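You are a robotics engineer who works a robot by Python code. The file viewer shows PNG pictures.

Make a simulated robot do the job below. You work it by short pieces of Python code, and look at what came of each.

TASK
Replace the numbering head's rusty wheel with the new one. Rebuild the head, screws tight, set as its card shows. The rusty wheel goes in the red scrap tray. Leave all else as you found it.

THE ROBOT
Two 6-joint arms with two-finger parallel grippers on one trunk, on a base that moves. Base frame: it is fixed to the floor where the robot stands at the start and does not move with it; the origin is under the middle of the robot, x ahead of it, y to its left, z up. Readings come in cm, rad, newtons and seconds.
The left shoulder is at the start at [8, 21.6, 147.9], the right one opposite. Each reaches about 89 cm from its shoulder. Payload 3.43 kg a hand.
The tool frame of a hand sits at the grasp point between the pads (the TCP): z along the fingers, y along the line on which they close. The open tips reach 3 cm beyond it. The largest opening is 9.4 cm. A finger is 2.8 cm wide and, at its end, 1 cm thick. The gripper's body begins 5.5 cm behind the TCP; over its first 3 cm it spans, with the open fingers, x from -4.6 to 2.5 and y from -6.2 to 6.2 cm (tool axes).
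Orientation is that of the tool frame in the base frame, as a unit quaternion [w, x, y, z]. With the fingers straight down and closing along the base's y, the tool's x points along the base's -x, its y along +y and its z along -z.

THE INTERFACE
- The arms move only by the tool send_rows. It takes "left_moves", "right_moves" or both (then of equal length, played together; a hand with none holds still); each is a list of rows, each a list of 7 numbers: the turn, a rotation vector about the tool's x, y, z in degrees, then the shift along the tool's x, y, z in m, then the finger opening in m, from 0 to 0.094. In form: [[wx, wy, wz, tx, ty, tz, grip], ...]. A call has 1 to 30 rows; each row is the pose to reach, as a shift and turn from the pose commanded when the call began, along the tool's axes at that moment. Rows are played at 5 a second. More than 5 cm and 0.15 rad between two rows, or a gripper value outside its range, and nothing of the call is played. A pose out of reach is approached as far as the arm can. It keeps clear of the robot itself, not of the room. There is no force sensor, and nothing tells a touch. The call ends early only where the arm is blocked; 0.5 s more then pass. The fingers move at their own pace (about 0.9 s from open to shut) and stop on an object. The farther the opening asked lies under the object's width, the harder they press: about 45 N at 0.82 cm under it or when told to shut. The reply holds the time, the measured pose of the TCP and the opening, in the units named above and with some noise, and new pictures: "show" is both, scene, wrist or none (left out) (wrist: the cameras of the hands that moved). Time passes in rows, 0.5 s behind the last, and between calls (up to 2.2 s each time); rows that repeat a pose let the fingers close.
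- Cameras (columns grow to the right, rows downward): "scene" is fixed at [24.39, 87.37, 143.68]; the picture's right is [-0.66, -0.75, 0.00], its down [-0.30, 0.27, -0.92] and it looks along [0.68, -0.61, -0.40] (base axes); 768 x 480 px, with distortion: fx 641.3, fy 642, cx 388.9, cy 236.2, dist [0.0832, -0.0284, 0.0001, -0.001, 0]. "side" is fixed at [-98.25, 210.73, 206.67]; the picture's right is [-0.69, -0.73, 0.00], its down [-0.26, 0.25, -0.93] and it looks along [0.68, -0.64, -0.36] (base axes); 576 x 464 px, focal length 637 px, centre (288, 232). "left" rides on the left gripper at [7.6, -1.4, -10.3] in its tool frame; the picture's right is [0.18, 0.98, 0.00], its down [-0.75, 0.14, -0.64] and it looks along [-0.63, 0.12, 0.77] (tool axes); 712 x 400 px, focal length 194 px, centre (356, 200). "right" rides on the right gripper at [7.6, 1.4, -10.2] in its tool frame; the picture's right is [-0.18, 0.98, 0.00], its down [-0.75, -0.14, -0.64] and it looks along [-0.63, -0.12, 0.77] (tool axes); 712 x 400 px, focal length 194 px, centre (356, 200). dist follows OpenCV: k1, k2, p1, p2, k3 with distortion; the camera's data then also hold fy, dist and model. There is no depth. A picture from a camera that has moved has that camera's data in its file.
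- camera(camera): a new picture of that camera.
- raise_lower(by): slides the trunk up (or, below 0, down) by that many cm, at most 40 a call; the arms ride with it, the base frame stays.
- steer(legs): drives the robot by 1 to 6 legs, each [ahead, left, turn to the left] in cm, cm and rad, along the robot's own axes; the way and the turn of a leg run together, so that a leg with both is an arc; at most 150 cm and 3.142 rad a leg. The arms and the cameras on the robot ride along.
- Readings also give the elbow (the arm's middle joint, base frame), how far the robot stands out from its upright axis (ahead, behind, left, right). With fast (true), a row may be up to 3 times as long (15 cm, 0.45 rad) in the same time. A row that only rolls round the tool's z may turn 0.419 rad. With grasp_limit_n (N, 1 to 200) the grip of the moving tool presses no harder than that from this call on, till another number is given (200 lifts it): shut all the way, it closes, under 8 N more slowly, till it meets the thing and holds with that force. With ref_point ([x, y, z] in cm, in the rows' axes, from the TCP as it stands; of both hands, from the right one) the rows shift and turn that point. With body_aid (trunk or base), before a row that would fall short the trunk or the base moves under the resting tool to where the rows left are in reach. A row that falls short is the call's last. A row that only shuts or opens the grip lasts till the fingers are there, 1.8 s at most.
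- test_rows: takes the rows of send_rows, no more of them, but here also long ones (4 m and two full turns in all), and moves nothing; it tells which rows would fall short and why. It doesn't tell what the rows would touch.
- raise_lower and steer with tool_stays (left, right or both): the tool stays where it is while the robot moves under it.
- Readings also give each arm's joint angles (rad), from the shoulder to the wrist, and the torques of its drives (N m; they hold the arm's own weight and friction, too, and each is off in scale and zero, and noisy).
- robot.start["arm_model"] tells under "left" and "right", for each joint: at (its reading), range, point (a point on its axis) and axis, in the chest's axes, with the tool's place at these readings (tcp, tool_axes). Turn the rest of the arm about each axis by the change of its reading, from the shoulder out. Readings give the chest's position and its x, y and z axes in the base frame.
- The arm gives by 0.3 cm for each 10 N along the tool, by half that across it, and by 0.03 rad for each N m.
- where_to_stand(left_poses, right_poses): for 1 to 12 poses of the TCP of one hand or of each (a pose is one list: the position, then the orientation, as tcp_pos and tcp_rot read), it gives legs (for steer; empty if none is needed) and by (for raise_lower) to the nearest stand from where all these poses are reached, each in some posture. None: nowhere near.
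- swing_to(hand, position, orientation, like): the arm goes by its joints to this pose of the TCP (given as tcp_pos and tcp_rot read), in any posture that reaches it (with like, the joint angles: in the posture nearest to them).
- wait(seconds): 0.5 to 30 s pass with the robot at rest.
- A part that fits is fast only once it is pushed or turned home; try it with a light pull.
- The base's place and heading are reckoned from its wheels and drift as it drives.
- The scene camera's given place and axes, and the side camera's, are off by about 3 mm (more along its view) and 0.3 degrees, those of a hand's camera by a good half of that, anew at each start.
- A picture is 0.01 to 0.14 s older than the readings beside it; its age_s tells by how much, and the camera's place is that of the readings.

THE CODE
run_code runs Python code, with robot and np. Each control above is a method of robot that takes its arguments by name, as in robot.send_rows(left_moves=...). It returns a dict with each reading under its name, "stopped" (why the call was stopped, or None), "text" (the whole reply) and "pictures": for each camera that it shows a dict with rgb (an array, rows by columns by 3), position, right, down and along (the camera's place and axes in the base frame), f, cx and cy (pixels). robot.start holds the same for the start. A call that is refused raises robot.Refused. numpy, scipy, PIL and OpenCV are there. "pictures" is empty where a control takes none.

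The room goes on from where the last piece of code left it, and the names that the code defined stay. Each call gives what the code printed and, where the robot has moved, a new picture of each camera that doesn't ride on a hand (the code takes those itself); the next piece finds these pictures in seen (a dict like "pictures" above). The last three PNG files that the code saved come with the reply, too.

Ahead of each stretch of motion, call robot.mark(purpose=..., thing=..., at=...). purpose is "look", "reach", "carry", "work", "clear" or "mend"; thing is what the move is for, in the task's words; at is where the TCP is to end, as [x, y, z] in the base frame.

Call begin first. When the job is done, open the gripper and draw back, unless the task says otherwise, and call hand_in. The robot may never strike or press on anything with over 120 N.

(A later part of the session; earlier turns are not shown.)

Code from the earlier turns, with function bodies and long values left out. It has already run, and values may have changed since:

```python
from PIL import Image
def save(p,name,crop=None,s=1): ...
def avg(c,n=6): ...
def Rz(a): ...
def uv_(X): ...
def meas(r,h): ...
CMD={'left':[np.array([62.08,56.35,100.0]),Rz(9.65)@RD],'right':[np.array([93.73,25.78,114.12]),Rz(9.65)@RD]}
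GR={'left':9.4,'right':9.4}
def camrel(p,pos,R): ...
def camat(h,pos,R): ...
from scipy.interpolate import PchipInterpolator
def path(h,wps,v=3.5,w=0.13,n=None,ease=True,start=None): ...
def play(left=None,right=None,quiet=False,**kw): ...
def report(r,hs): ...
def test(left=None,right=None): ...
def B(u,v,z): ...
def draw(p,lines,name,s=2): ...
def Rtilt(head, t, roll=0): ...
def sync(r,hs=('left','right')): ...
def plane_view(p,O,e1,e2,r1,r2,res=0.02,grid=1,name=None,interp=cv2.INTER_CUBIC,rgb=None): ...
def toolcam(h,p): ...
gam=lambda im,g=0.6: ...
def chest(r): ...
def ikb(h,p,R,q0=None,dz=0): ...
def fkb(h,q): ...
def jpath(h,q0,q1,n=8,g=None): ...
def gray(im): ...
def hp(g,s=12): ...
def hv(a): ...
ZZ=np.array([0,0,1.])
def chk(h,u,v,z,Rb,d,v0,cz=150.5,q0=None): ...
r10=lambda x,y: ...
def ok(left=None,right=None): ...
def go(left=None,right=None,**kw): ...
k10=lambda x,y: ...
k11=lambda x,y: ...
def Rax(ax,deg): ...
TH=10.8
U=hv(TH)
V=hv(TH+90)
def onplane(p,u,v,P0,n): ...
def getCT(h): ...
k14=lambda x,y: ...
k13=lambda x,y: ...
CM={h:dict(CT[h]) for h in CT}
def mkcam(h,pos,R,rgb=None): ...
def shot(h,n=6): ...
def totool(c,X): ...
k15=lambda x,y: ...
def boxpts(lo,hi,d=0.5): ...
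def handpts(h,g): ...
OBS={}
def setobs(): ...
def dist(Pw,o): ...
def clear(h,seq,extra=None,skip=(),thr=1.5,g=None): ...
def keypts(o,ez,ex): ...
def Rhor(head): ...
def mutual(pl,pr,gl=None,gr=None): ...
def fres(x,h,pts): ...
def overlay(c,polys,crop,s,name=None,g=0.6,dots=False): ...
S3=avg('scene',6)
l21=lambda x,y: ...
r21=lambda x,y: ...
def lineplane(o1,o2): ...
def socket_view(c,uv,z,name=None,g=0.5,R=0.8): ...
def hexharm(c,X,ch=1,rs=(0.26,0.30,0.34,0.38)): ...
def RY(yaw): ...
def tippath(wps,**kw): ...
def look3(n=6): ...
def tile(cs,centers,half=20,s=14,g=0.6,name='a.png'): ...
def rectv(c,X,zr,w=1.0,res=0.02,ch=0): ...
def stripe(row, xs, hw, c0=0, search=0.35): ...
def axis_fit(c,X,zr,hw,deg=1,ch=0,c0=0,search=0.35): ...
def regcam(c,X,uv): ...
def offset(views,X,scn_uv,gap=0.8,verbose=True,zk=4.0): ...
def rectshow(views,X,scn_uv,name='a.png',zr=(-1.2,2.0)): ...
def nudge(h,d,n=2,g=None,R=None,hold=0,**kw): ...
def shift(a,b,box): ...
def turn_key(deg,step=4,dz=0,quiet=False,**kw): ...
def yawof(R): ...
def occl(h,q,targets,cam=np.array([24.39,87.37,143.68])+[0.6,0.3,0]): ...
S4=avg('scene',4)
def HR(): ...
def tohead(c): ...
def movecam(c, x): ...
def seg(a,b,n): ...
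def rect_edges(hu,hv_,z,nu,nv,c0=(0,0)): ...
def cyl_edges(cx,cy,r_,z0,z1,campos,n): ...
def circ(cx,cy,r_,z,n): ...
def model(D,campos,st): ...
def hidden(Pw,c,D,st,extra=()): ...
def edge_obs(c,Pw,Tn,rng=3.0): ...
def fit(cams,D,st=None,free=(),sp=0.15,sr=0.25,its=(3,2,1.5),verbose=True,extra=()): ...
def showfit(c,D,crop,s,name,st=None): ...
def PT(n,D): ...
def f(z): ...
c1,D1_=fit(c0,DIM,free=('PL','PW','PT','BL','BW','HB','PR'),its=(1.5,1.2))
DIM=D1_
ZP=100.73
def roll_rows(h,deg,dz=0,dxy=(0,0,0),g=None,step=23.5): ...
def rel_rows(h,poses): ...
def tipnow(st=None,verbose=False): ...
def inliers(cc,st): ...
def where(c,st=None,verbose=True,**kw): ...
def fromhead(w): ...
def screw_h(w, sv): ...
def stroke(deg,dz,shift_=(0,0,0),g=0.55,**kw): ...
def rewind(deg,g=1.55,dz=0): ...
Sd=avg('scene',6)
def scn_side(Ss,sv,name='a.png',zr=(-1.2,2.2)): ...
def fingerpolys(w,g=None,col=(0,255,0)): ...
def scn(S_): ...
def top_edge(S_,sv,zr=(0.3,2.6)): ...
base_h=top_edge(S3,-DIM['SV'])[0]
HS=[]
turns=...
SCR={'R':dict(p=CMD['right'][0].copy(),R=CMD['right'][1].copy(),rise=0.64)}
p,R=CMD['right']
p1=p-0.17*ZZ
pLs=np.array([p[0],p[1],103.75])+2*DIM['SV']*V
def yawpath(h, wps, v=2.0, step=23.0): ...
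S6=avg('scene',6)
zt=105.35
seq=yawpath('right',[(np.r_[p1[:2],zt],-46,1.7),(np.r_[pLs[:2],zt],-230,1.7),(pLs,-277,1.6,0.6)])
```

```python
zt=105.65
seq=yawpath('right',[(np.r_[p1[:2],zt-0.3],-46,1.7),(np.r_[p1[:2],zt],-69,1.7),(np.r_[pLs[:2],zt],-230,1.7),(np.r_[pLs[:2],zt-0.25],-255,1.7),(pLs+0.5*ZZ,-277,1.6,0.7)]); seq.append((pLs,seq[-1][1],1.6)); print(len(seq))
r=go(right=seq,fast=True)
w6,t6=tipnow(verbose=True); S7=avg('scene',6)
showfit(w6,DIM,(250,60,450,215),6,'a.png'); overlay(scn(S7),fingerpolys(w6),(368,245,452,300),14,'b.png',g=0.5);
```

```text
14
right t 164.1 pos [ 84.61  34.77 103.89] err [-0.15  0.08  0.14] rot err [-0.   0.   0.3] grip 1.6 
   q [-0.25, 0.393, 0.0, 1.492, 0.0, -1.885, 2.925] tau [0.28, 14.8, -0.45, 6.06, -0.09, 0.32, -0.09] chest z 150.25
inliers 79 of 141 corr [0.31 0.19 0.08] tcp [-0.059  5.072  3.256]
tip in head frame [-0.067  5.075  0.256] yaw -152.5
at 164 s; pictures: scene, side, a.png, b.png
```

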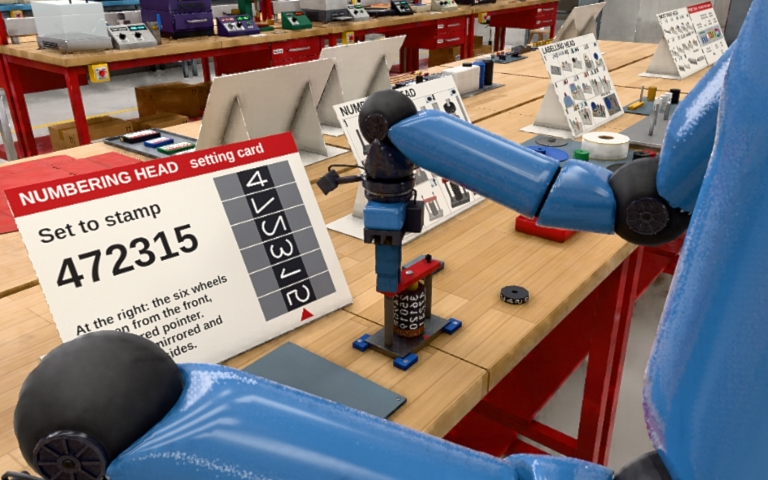

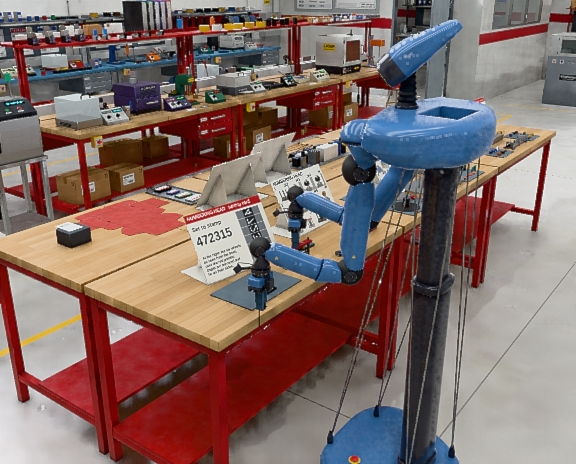

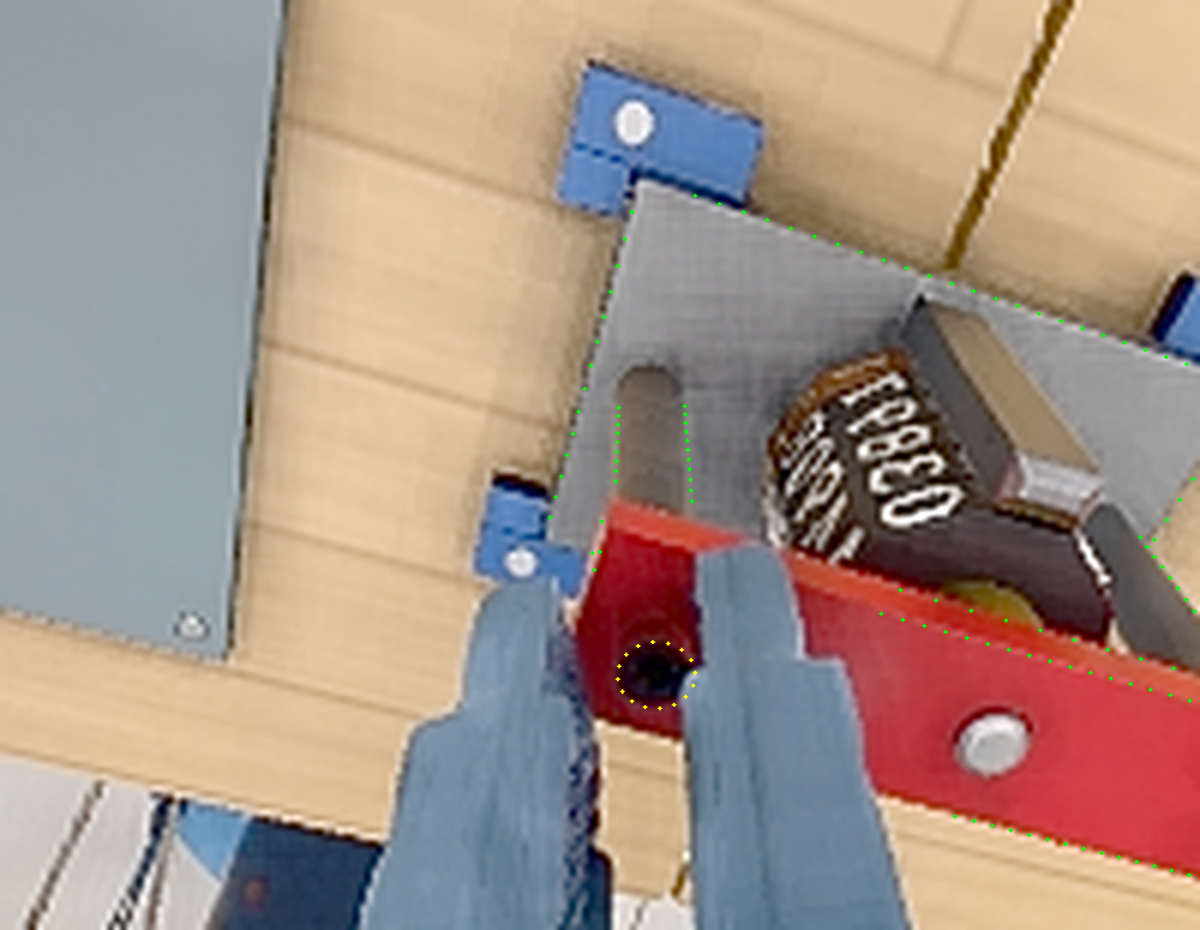

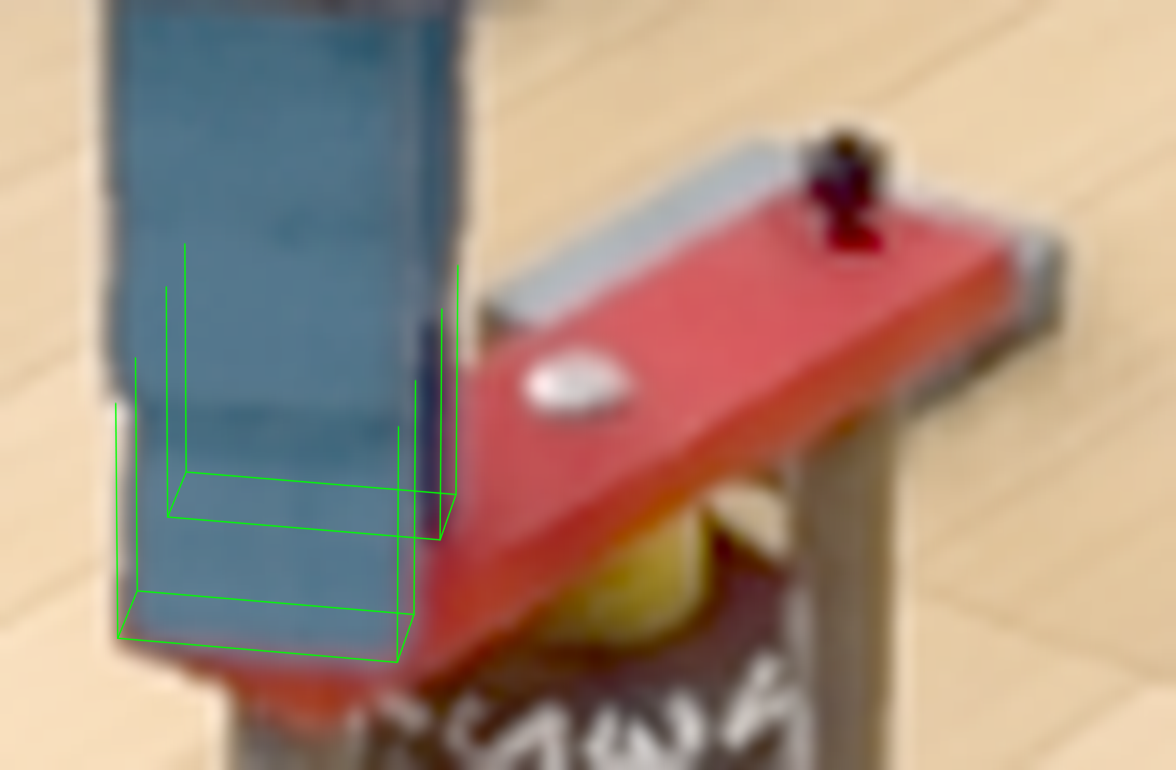

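```python
robot.mark(purpose="work",thing="left screw",at=[float(x) for x in CMD['right'][0].round(1)])
stroke(336,0.085,(0.05,-0.13,-0.07)); rewind(-336)
w7,t7=tipnow()
sh_=np.array([-t7[0],DIM['SV']-t7[1],0])*0.7; sh_=sh_*(np.linalg.norm(sh_)>0.04)*(np.linalg.norm(sh_)<0.15); print(sh_)
stroke(336,0.085,sh_); rewind(-336)
for i in range(3):
    stroke(336,0.08); rewind(-336)
stroke(277,0.07+0.13)
S8=avg('scene',6); print(top_edge(S8,DIM['SV'],(0.5,2.9)),base_h,shift(S4,S8,(376,300,420,340))[0])
scn_side([S3,S8],DIM['SV'])
```

```text
stroke t 168.3 z 103.92 grip 0.86 q7 -2.944 tau [1.26, 14.37, -0.95, 4.42, -0.55, 0.34, -0.03] roll err 0.2
tip in head frame [ 2.200e-02  4.879e+00 -4.000e-03] yaw -152.8
[-0.  0.  0.]
stroke t 176.4 z 103.89 grip 0.88 q7 -2.946 tau [0.98, 12.82, -1.01, 5.72, -0.39, -0.24, -0.03] roll err 0.4
stroke t 184.6 z 104.01 grip 0.9 q7 -2.948 tau [2.04, 14.83, -0.61, 5.15, -0.69, -0.01, -0.04] roll err 0.6
stroke t 192.6 z 104.07 grip 0.86 q7 -2.946 tau [1.55, 15.11, -0.36, 5.97, -0.32, -0.01, -0.05] roll err 0.4
stroke t 200.4 z 104.11 grip 0.82 q7 -2.946 tau [0.47, 14.71, -0.69, 5.63, -0.32, 0.37, 0.0] roll err 0.4
stroke t 207.8 z 104.19 grip 0.86 q7 -1.918 tau [-0.11, 15.24, -0.25, 6.13, -0.13, 0.36, -0.04] roll err 0.5
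(1.465, 228) 0.811 [-0.06 -0.12]
at 208 s; pictures: scene, side, a.png
```

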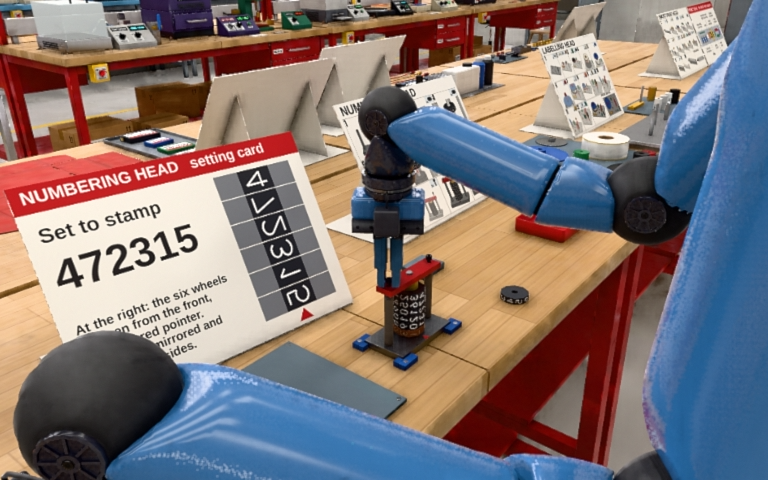

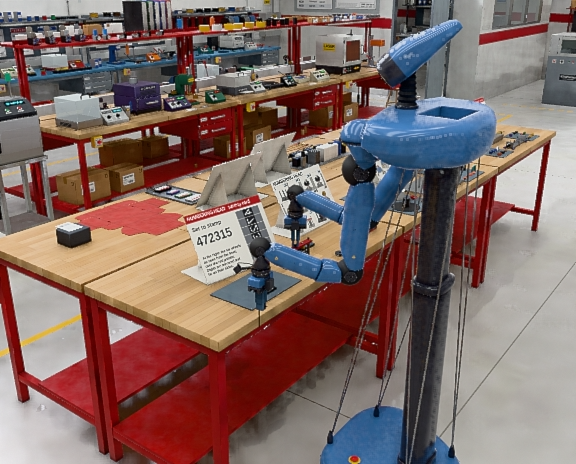

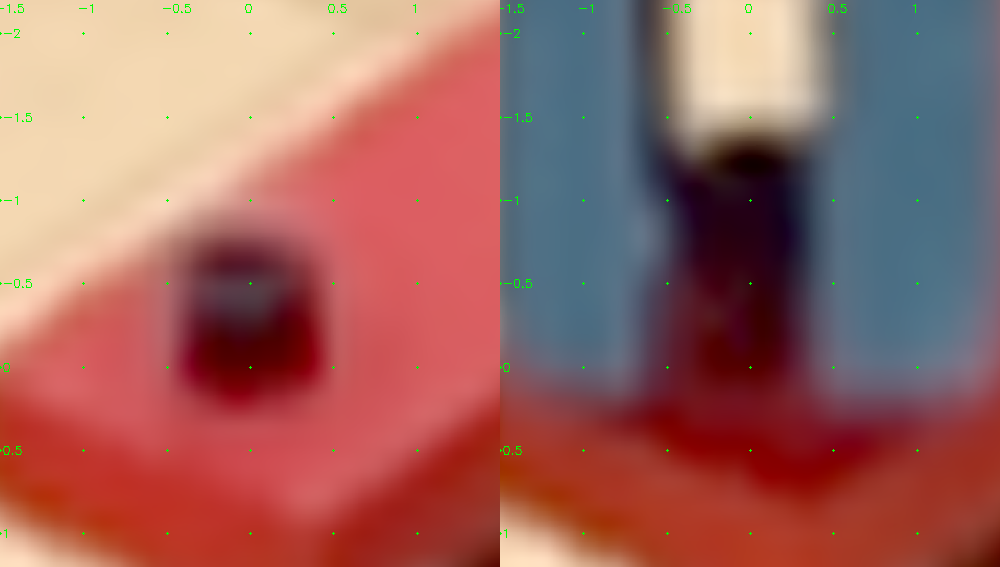

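```python
SCR['L']=dict(p=CMD['right'][0].copy(),R=CMD['right'][1].copy(),rise=0.63)
p,R=CMD['right']; p1=p-0.15*ZZ; print(p,SCR['R']['p'])
robot.mark(purpose="clear",thing="left screw",at=[float(x) for x in p1.round(1)])
r=go(right=[(p1,R,0.55),(p1,R,0.55),(p1,R,1.7)],quiet=True)
S9=avg('scene',6); print('rests at',top_edge(S9,DIM['SV'],(0.5,2.9))[0]-0.83)
pm=0.5*(SCR['L']['p']+SCR['R']['p']); pm[2]=104.0
R90=R@Rz(34)
pr=path('right',[(np.r_[p1[:2],105.5],R,2.0,0.9),(np.r_[pm[:2],105.6],R90,4.0),(pm,R90,4.0,0.9)],v=2.2,w=0.13); print(len(pr))
robot.mark(purpose="reach",thing="top plate",at=[float(x) for x in (pm-1.1*ZZ).round(1)])
r=go(right=pr)
w8,t8=tipnow(verbose=True); S10=avg('scene',6)
showfit(w8,DIM,(270,50,450,215),6,'a.png'); overlay(scn(S10),fingerpolys(w8),(368,240,452,310),12,'b.png',g=0.5);
```

```text
[ 84.82904843  34.56994742 104.29      ] [ 86.60221114  25.00786743 104.29844244]
rests at 0.5140000000000001
10
right t 211.5 pos [ 85.62  29.84 104.23] err [-0.1   0.05  0.23] rot err [0.2 0.1 0.2] grip 3.96 
   q [-0.147, 0.367, 0.0, 1.539, 0.003, -1.906, -1.419] tau [0.19, 13.82, -0.01, 5.63, -0.16, 0.12, -0.09] chest z 150.12
inliers 73 of 128 corr [0.37 0.18 0.06] tcp [-1.400e-02 -2.000e-03  3.516e+00]
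tip in head frame [-0.029 -0.008  0.516] yaw 90.6
at 212 s; pictures: scene, side, a.png, b.png
```

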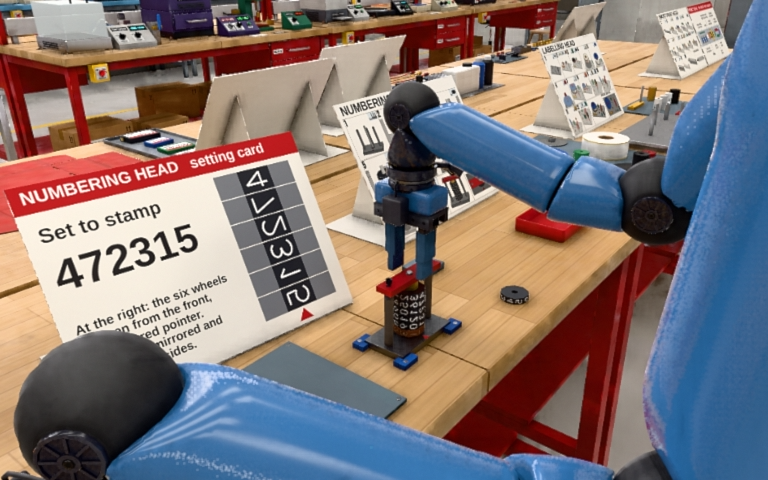

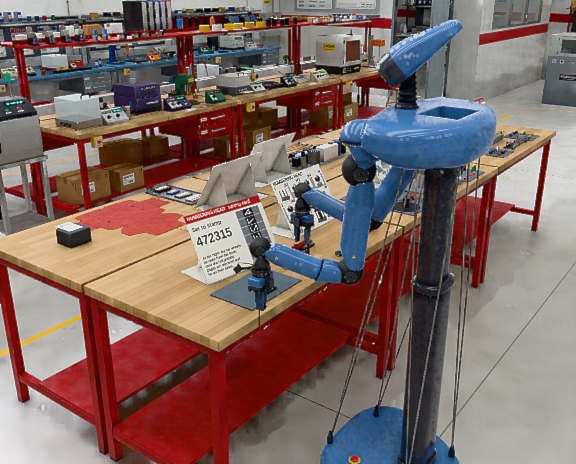

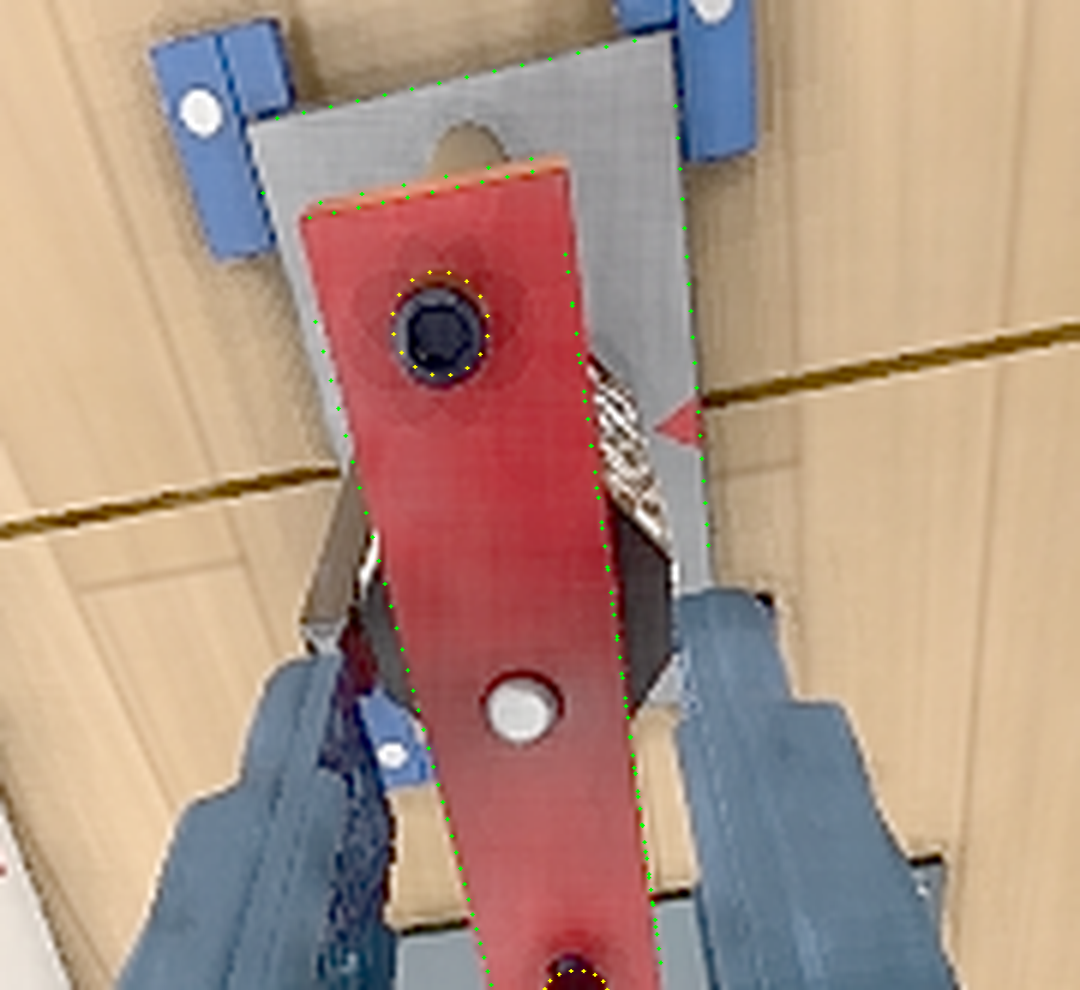

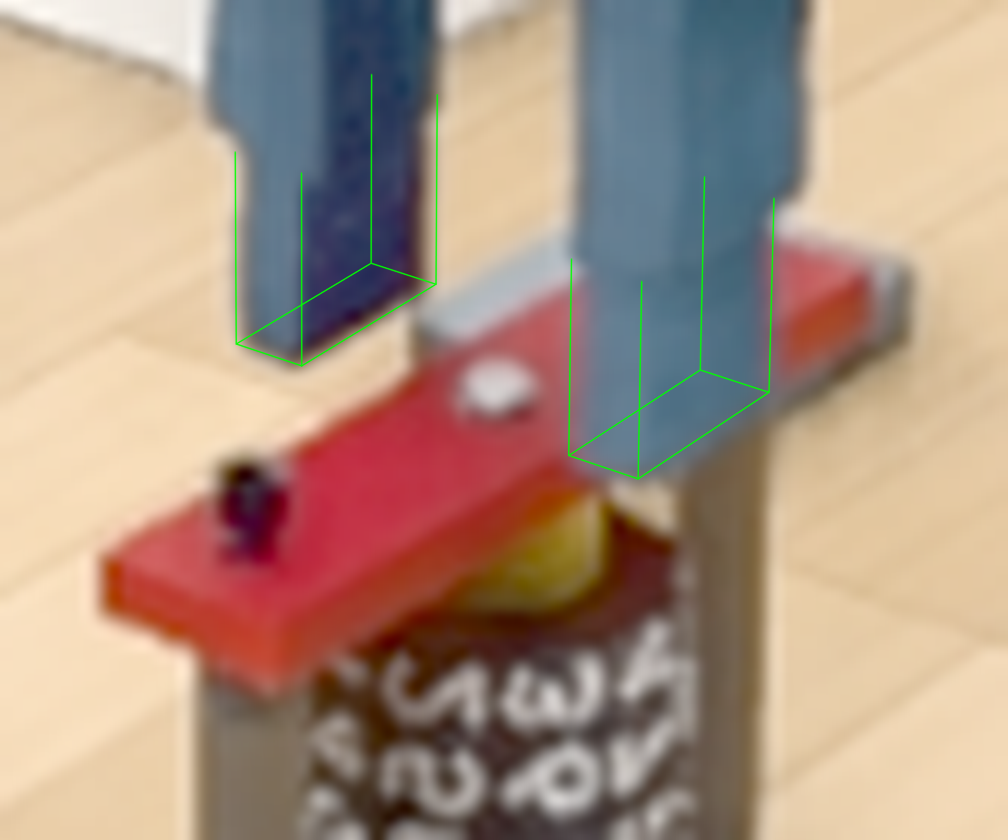

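```python
H0=np.array([85.68,29.86,0])
p,R=CMD['right']; Rp=Rz(-0.5)@R; pg=p+HR()@np.array([0.02,0,-1.1])
r=go(right=[(p+(pg-p)*0.55,Rp,3.7),(pg,Rp,3.5),(pg,Rp,3.5),(pg,Rp,0)])
PLATE=dict(p=pg.copy(),R=Rp.copy()); PL0=shot('right'); wP=where(PL0); PLATE['w']=wP; S11=avg('scene',6)
robot.mark(purpose="carry",thing="top plate",at=[float(x) for x in (pg+2.2*ZZ).round(1)])
r=go(right=[(pg+z*ZZ,Rp,0) for z in (0.2,0.45,0.7,0.9)])
PL1=shot('right'); S12=avg('scene',6)
print('base shift',shift(S11,S12,(376,315,440,360)))
Image.fromarray(np.hstack([gam(S_['rgb'],0.6)[240:370,365:465] for S_ in (S11,S12)])).resize((200*7,130*7),Image.BICUBIC).save('a.png')
```

```text
right t 212.7 pos [ 85.63  30.02 102.99] err [-0.11  0.23  0.09] rot err [0.2 0.1 0.2] grip 2.79 
   q [-0.148, 0.365, 0.0, 1.508, 0.002, -1.873, -1.407] tau [0.22, 13.53, -0.81, 5.39, 0.02, 0.36, -0.06] chest z 150.12
inliers 48 of 83 corr [ 0.21 -0.06 -0.05] tcp [0.069 0.078 2.172]
right t 213.8 pos [ 85.64  29.86 103.82] err [-0.1   0.07  0.02] rot err [0.2 0.2 0.4] grip 2.79 
   q [-0.145, 0.365, 0.0, 1.531, 0.005, -1.895, -1.412] tau [2.0, 15.28, -0.3, 5.76, -0.86, 0.11, 0.05] chest z 150.01
base shift (array([0.04, 0.01], dtype=float32), 1.0)
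at 214 s; pictures: scene, side, a.png
```

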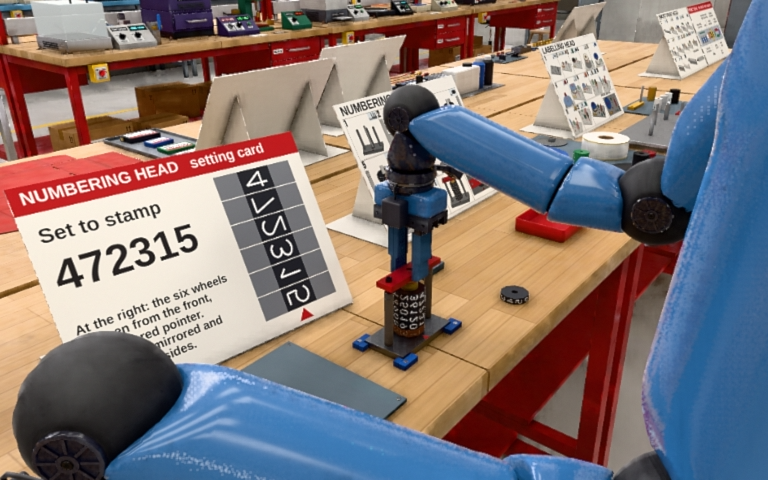

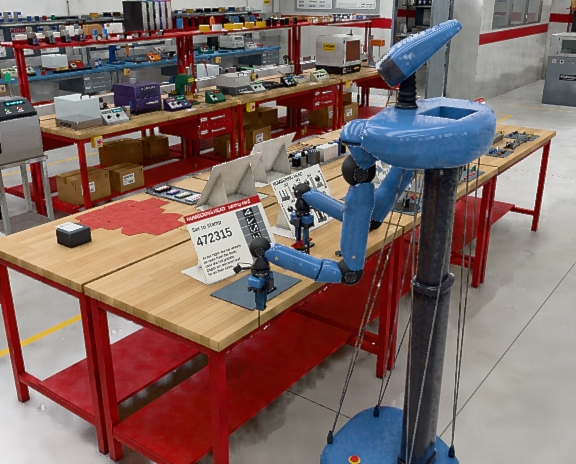

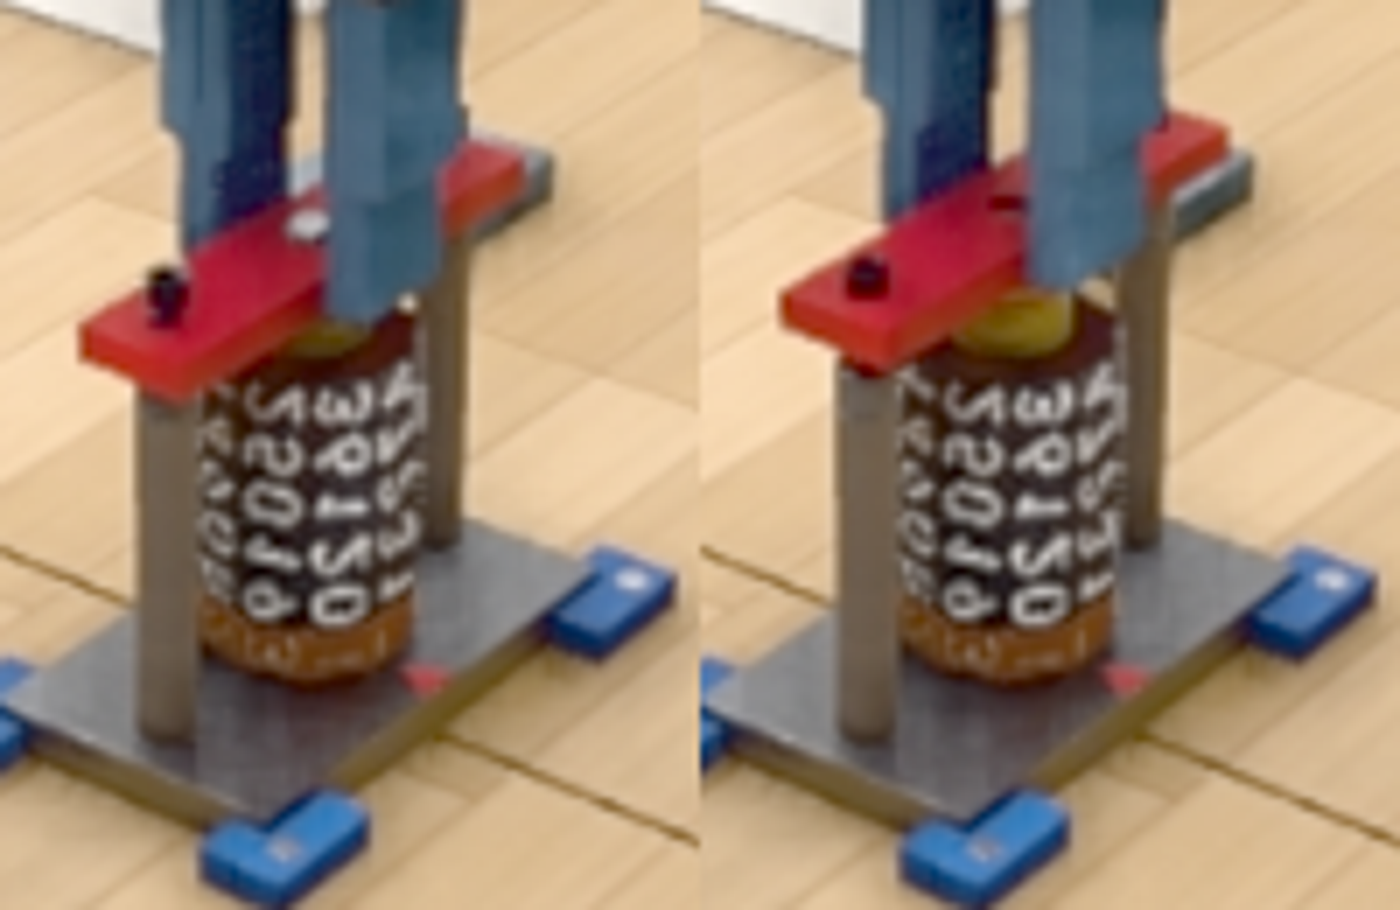

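```python
OFFP=1.5*U-20*V; ps=pg+OFFP; ps[2]=pg[2]-9.98
pr=path('right',[(pg+1.9*ZZ,Rp,0,0.7),(pg+2.7*ZZ-1.0*V,Rp,0,1.2),(pg+2.7*ZZ-12.5*V+1.0*U,Rp),(ps+6*ZZ,Rp),(ps+1.2*ZZ,Rp),(ps+0.15*ZZ,Rp,0,0.5)],v=3.2); print(len(pr))
platepts=np.concatenate([boxpts(np.array([-6.05,-1.4,2.4]),np.array([6.05,1.4,3.25]),0.4),[[4.93,0,3.95],[-4.93,0,3.95]]])
OBS.pop('plate'); clear('right',pr[3:],platepts,g=2.8,thr=1.2)
robot.mark(purpose="carry",thing="top plate",at=[float(x) for x in ps.round(1)])
r=go(right=pr)
PL2=shot('right'); S13=avg('scene',6)
save(gam(PL2['rgb'],0.6),'a.png',(270,50,450,240),5); save(gam(S13['rgb'],0.6),'b.png',(360,215,550,375),7)
```

```text
15
clearance right {('fing', 'bench'): (0.17, 11), ('load', 'bench'): (-0.78, 11), ('load', 'shaft'): (0.45, 1)}
right t 217.1 pos [90.97 10.54 93.16] err [0.01 0.11 0.09] rot err [0.1 0.1 0.2] grip 2.79 
   q [0.262, 0.44, 0.0, 1.079, 0.002, -1.522, -1.819] tau [0.01, 16.44, -0.03, 6.05, -0.08, 0.14, 0.02] chest z 150.2
at 217 s; pictures: scene, side, a.png, b.png
```

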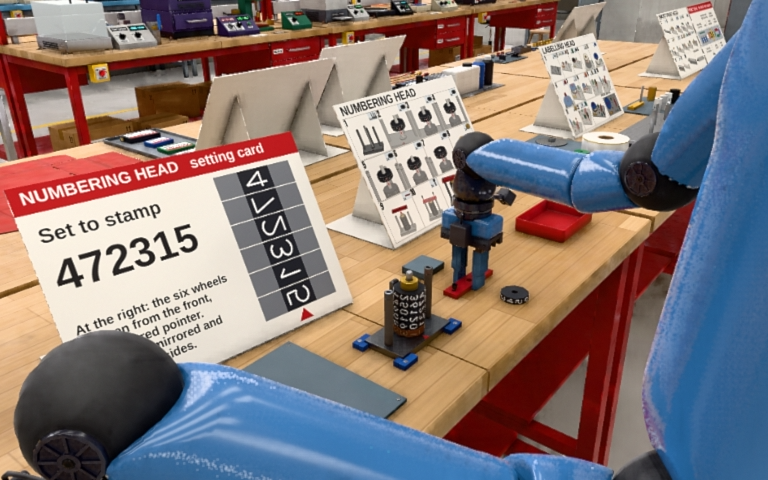

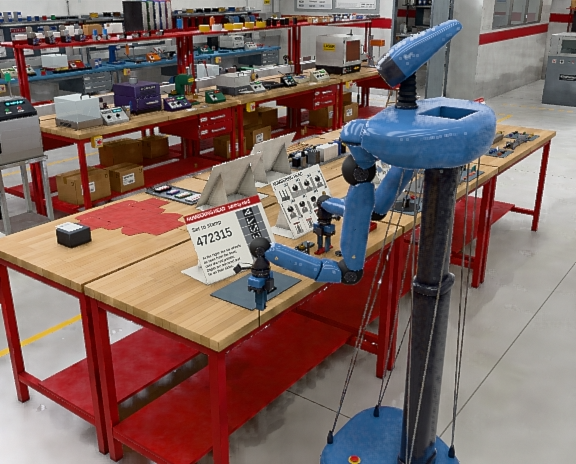

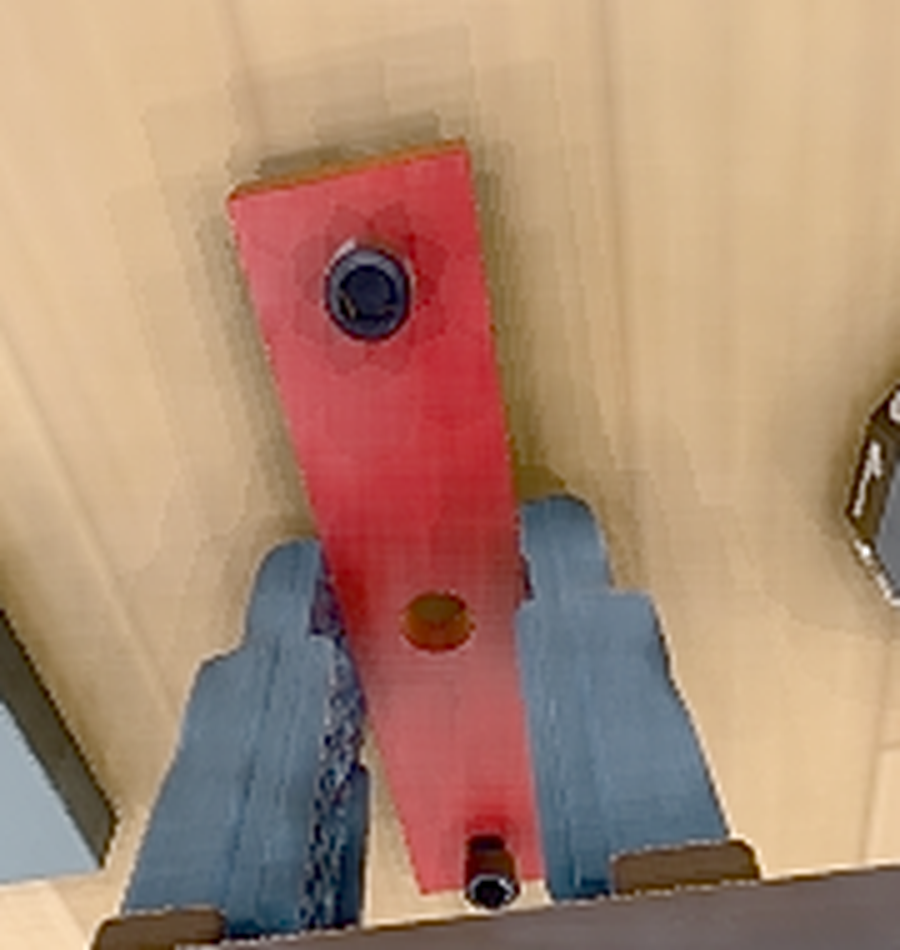

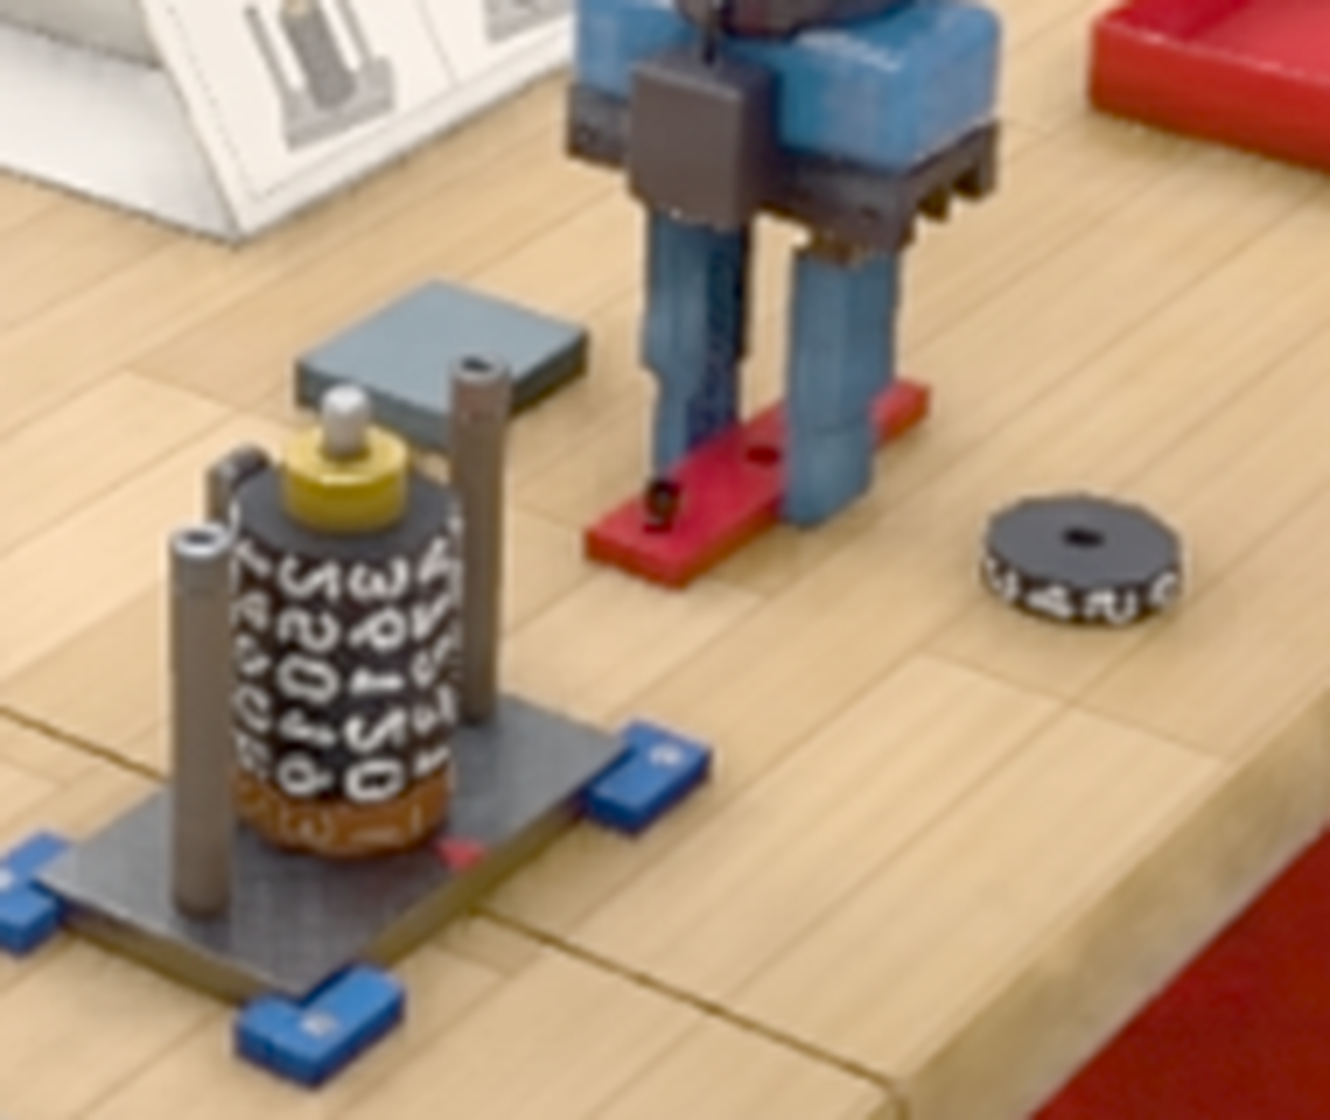

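```python
r=go(right=[(ps-0.02*ZZ,Rp,0),(ps-0.02*ZZ,Rp,0)])
PL3=shot('right',4); S14=avg('scene',4)
robot.mark(purpose="clear",thing="top plate",at=[float(x) for x in ps.round(1)])
r=go(right=[(ps-0.02*ZZ,Rp,3.8)])
PL4=shot('right',4); S15=avg('scene',6); PLATE['set']=CMD['right'][0].copy()
bx=(440,280,462,302)
print('plate in scene',shift(S13,S14,bx),shift(S14,S15,bx),'in hand',shift(PL3,PL4,(312,75,368,125)),shift(PL0,PL3,(322,85,362,125)))
# heights of the wheels and their size
c=scn(S15); d=-c['position']*[1,1,0]; d/=np.linalg.norm(d)
a=np.radians(180-36); n_=np.array([np.cos(a),np.sin(a),0]); e_=np.cross(ZZ,n_)
im1=plane_view(c,2.25*n_,e_,-ZZ,(-3,3),(1,10.5),0.01,grid=0.5,rgb=gam(c['rgb'],0.6))
cR=c1[2]; im2=plane_view(cR,[-2.25,0,0],[0,-1,0],-ZZ,(-3,3),(1,10.5),0.01,grid=0.5,rgb=gam(cR['rgb'],0.6))
Image.fromarray(np.hstack([im1,im2])).save('a.png')
im3=plane_view(c,[0,0,0],np.cross(d,ZZ),-ZZ,(-3,3),(-1.5,4.5),0.01,grid=0.5,rgb=gam(c['rgb'],0.6))
im4=plane_view(w6,[0,0,-2.3],[0,-1,0],[-1,0,0],(-3,3),(-4,2),0.01,grid=0.5,rgb=gam(w6['rgb'],0.5))
Image.fromarray(np.hstack([im3,im4])).save('b.png')
```

```text
right t 217.8 pos [91.   10.54 93.14] err [0.04 0.11 0.24] rot err [0.2 0.1 0.2] grip 2.79 
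   q [0.262, 0.443, 0.0, 1.072, 0.002, -1.517, -1.819] tau [-0.26, 13.88, -0.29, 5.07, -0.37, 0.35, 0.03] chest z 150.13
right t 218.6 pos [90.91 10.55 93.07] err [-0.05  0.12  0.17] rot err [0.1 0.1 0.2] grip 3.75 
   q [0.262, 0.442, 0.0, 1.073, 0.002, -1.517, -1.819] tau [0.13, 14.66, -0.06, 5.57, -0.04, 0.65, -0.05] chest z 150.12
plate in scene (array([-0.17, -0.16], dtype=float32), 1.0) (array([-0.2 ,  0.05], dtype=float32), 0.99) in hand (array([-2.36,  0.42], dtype=float32), 0.99) (array([ 1.26, -0.45], dtype=float32), 0.94)
at 219 s; pictures: scene, side, a.png, b.png
```

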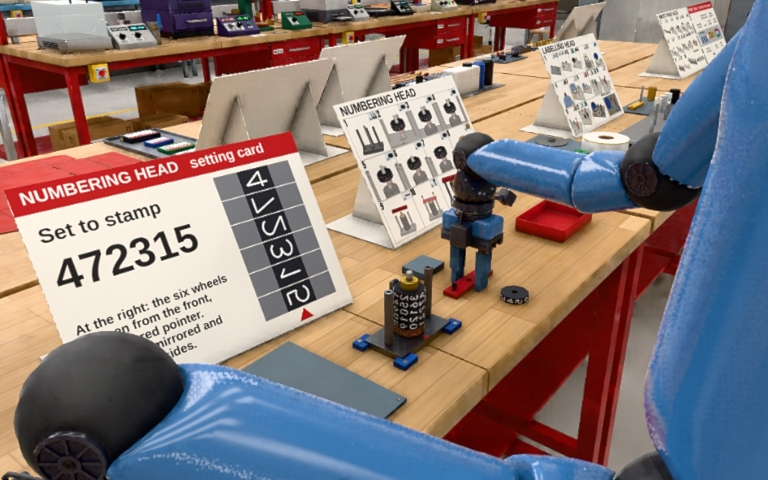

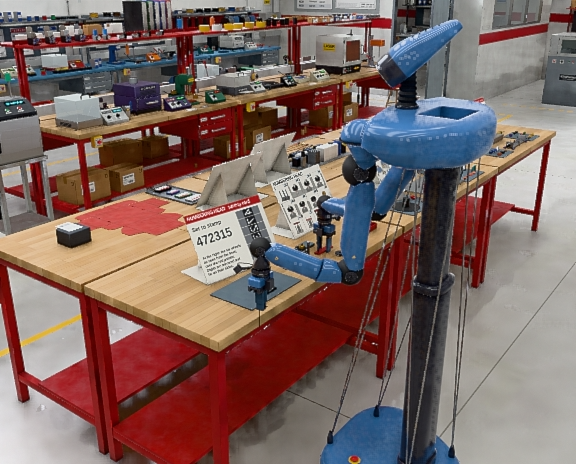

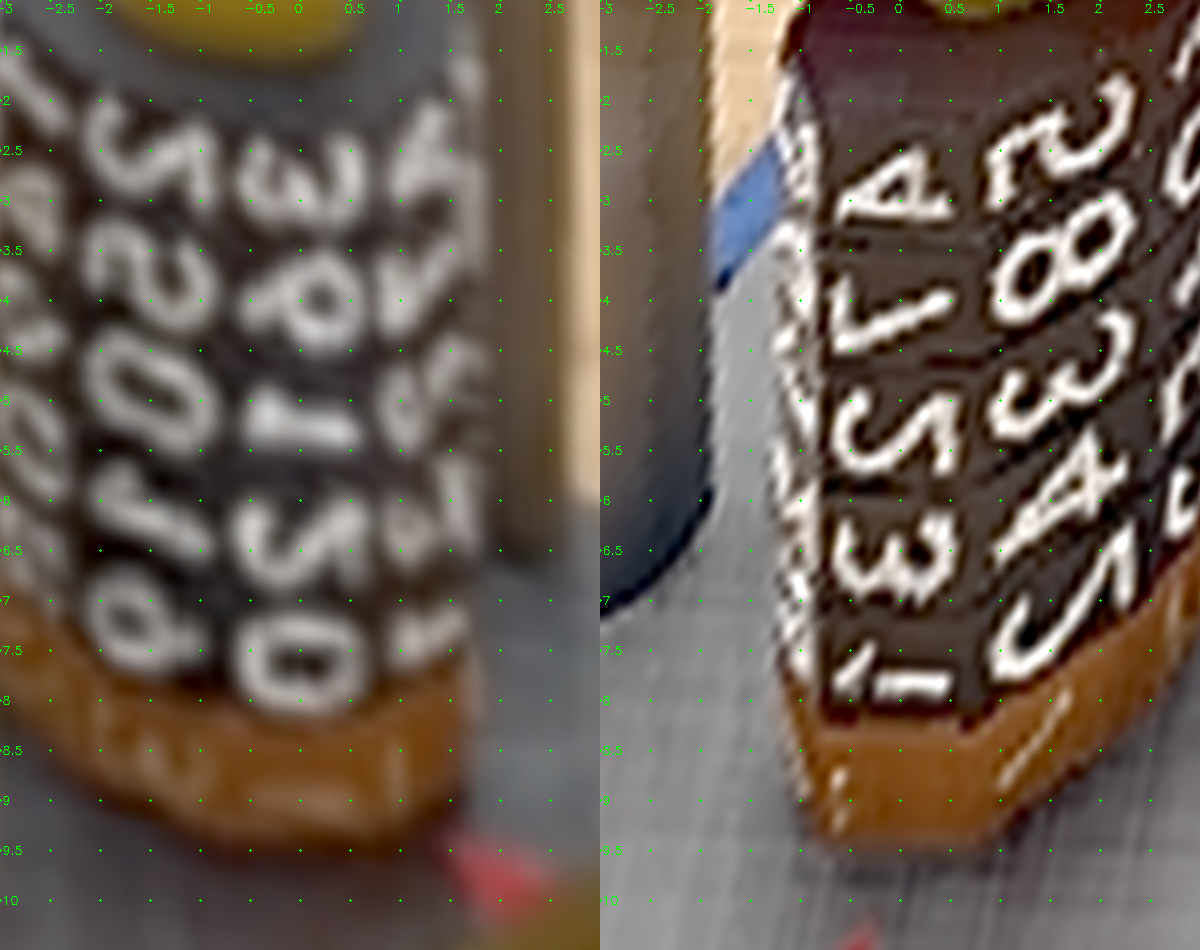

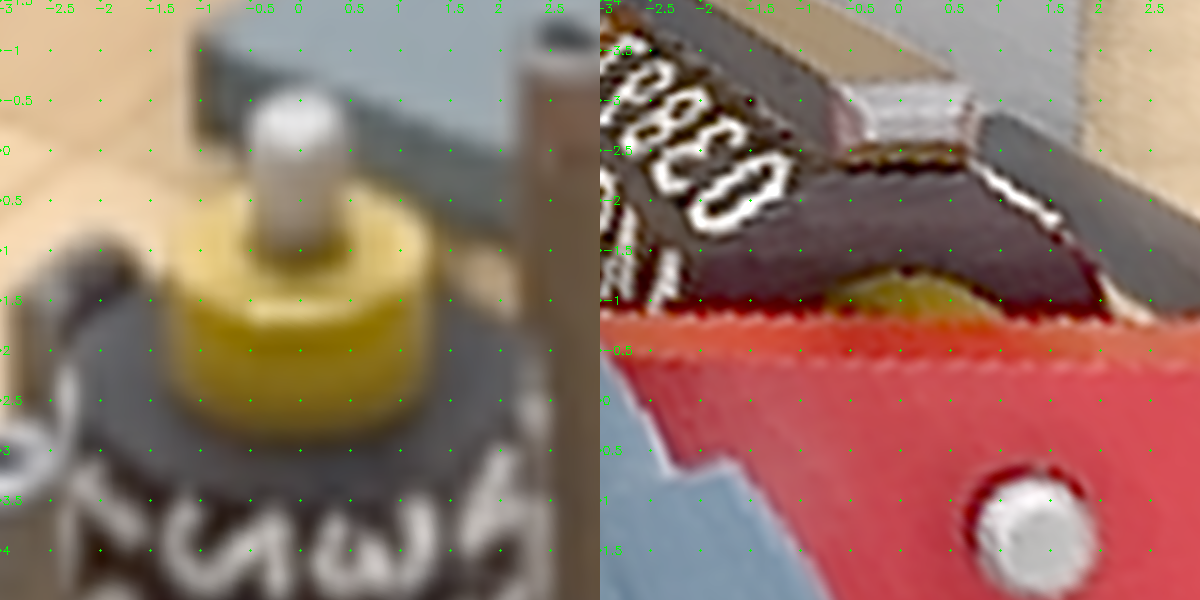

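```python
ZT=90.05; setobs(); OBS.pop('plate'); OBS['plateB']=('box',(0.1,-26.1,ZT),(2.9,-13.9,92.3)); OBS['stack']=('cyl',(0,0),2.45,91,98.5); OBS['spacer']=('cyl',(0,0),1.3,98,99.8)
OBS['base']=('box',(-4.6,-7.3,ZT),(4.6,7.3,91.1)); OBS['postL']=('cyl',(0,4.93),0.63,91,99.9); OBS['postR']=('cyl',(0,-4.93),0.63,91,99.9); OBS['pawl']=('box',(2.45,-.65,91),(3.3,.65,99.1))
def handpts(h,g):
    s=1 if h=='right' else -1; out={}; f=[]
    for sg in (1,-1):
        a=boxpts(np.array([-1.4,g/2,0.4]),np.array([1.4,g/2+1.0,3.0]),0.25); b=boxpts(np.array([-1.5,g/2,-5.5]),np.array([1.5,g/2+1.45,0.4]),0.25)
        f+= [a*[1,sg,1],b*[1,sg,1]]
    out['fing']=np.concatenate(f)
    out['body']=np.concatenate([boxpts(np.array([-4.6,-6.2,-8.5]),np.array([2.5,6.2,-5.5]),0.5),boxpts(np.array([-4.8,-5.5,-12]),np.array([3.5,5.5,-8.5]),1),boxpts(np.array([-4.5,-4.5,-25]),np.array([4.5,4.5,-12]),1)])
    c=CM[h]; out['cam']=c['position']+boxpts(np.array([-2.3,-2.3,-3.0]),np.array([2.3,2.3,0.3]),0.6)@np.stack([c['right'],c['down'],c['along']])
    return out
STATE=dict(plate=False,stack=True)
def HP(u,v,z): return B(u,v,ZP+z)
RW=Rtilt(TH,55); CORN=np.array([1.4,0,3.0])
def tcp_for_corner(X,R=None): R=RW if R is None else R; return X-R@CORN
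gS=tcp_for_corner(HP(-0.15,0,-8.07)); preS=gS-4.5*U
print(uv_(gS),ikb('right',gS,RW),ikb('right',gS+9.3*ZZ,RW))
p,R=CMD['right']
pr=path('right',[(p+3.0*ZZ,R,4.2,1.5),(B(-5,-16,98.8),Rtilt(TH+55,20),5.0),(B(-9.5,-7,97.8),Rtilt(TH+18,44),5.6),(preS-0.8*U+0.4*ZZ-0.5*V,Rtilt(TH+3,54),5.6),(preS,RW,5.6)],v=3.0,w=0.135); print(len(pr))
clear('right',pr[1:],thr=1.8); clear('right',[(gS,RW,5.6)],thr=1.5)
print(ok(None,pr))
```

```text
[-1.8  0.  95.5] (array([-0.245, -0.15 ,  0.   ,  1.633, -0.389, -0.573,  0.479]), 0.0) (array([-0.245, -0.165,  0.   ,  1.939, -0.277, -0.849,  0.334]), 0.0)
18
clearance right {('fing', 'bench'): (1.73, 0), ('fing', 'base'): (1.56, 16), ('fing', 'stack'): (1.69, 16), ('fing', 'plateB'): (0.55, 0)}
clearance right {('fing', 'postL'): (0.29, 0), ('fing', 'postR'): (0.29, 0), ('fing', 'stack'): (0.35, 0)}
True
at 219 s; pictures: scene, side
```

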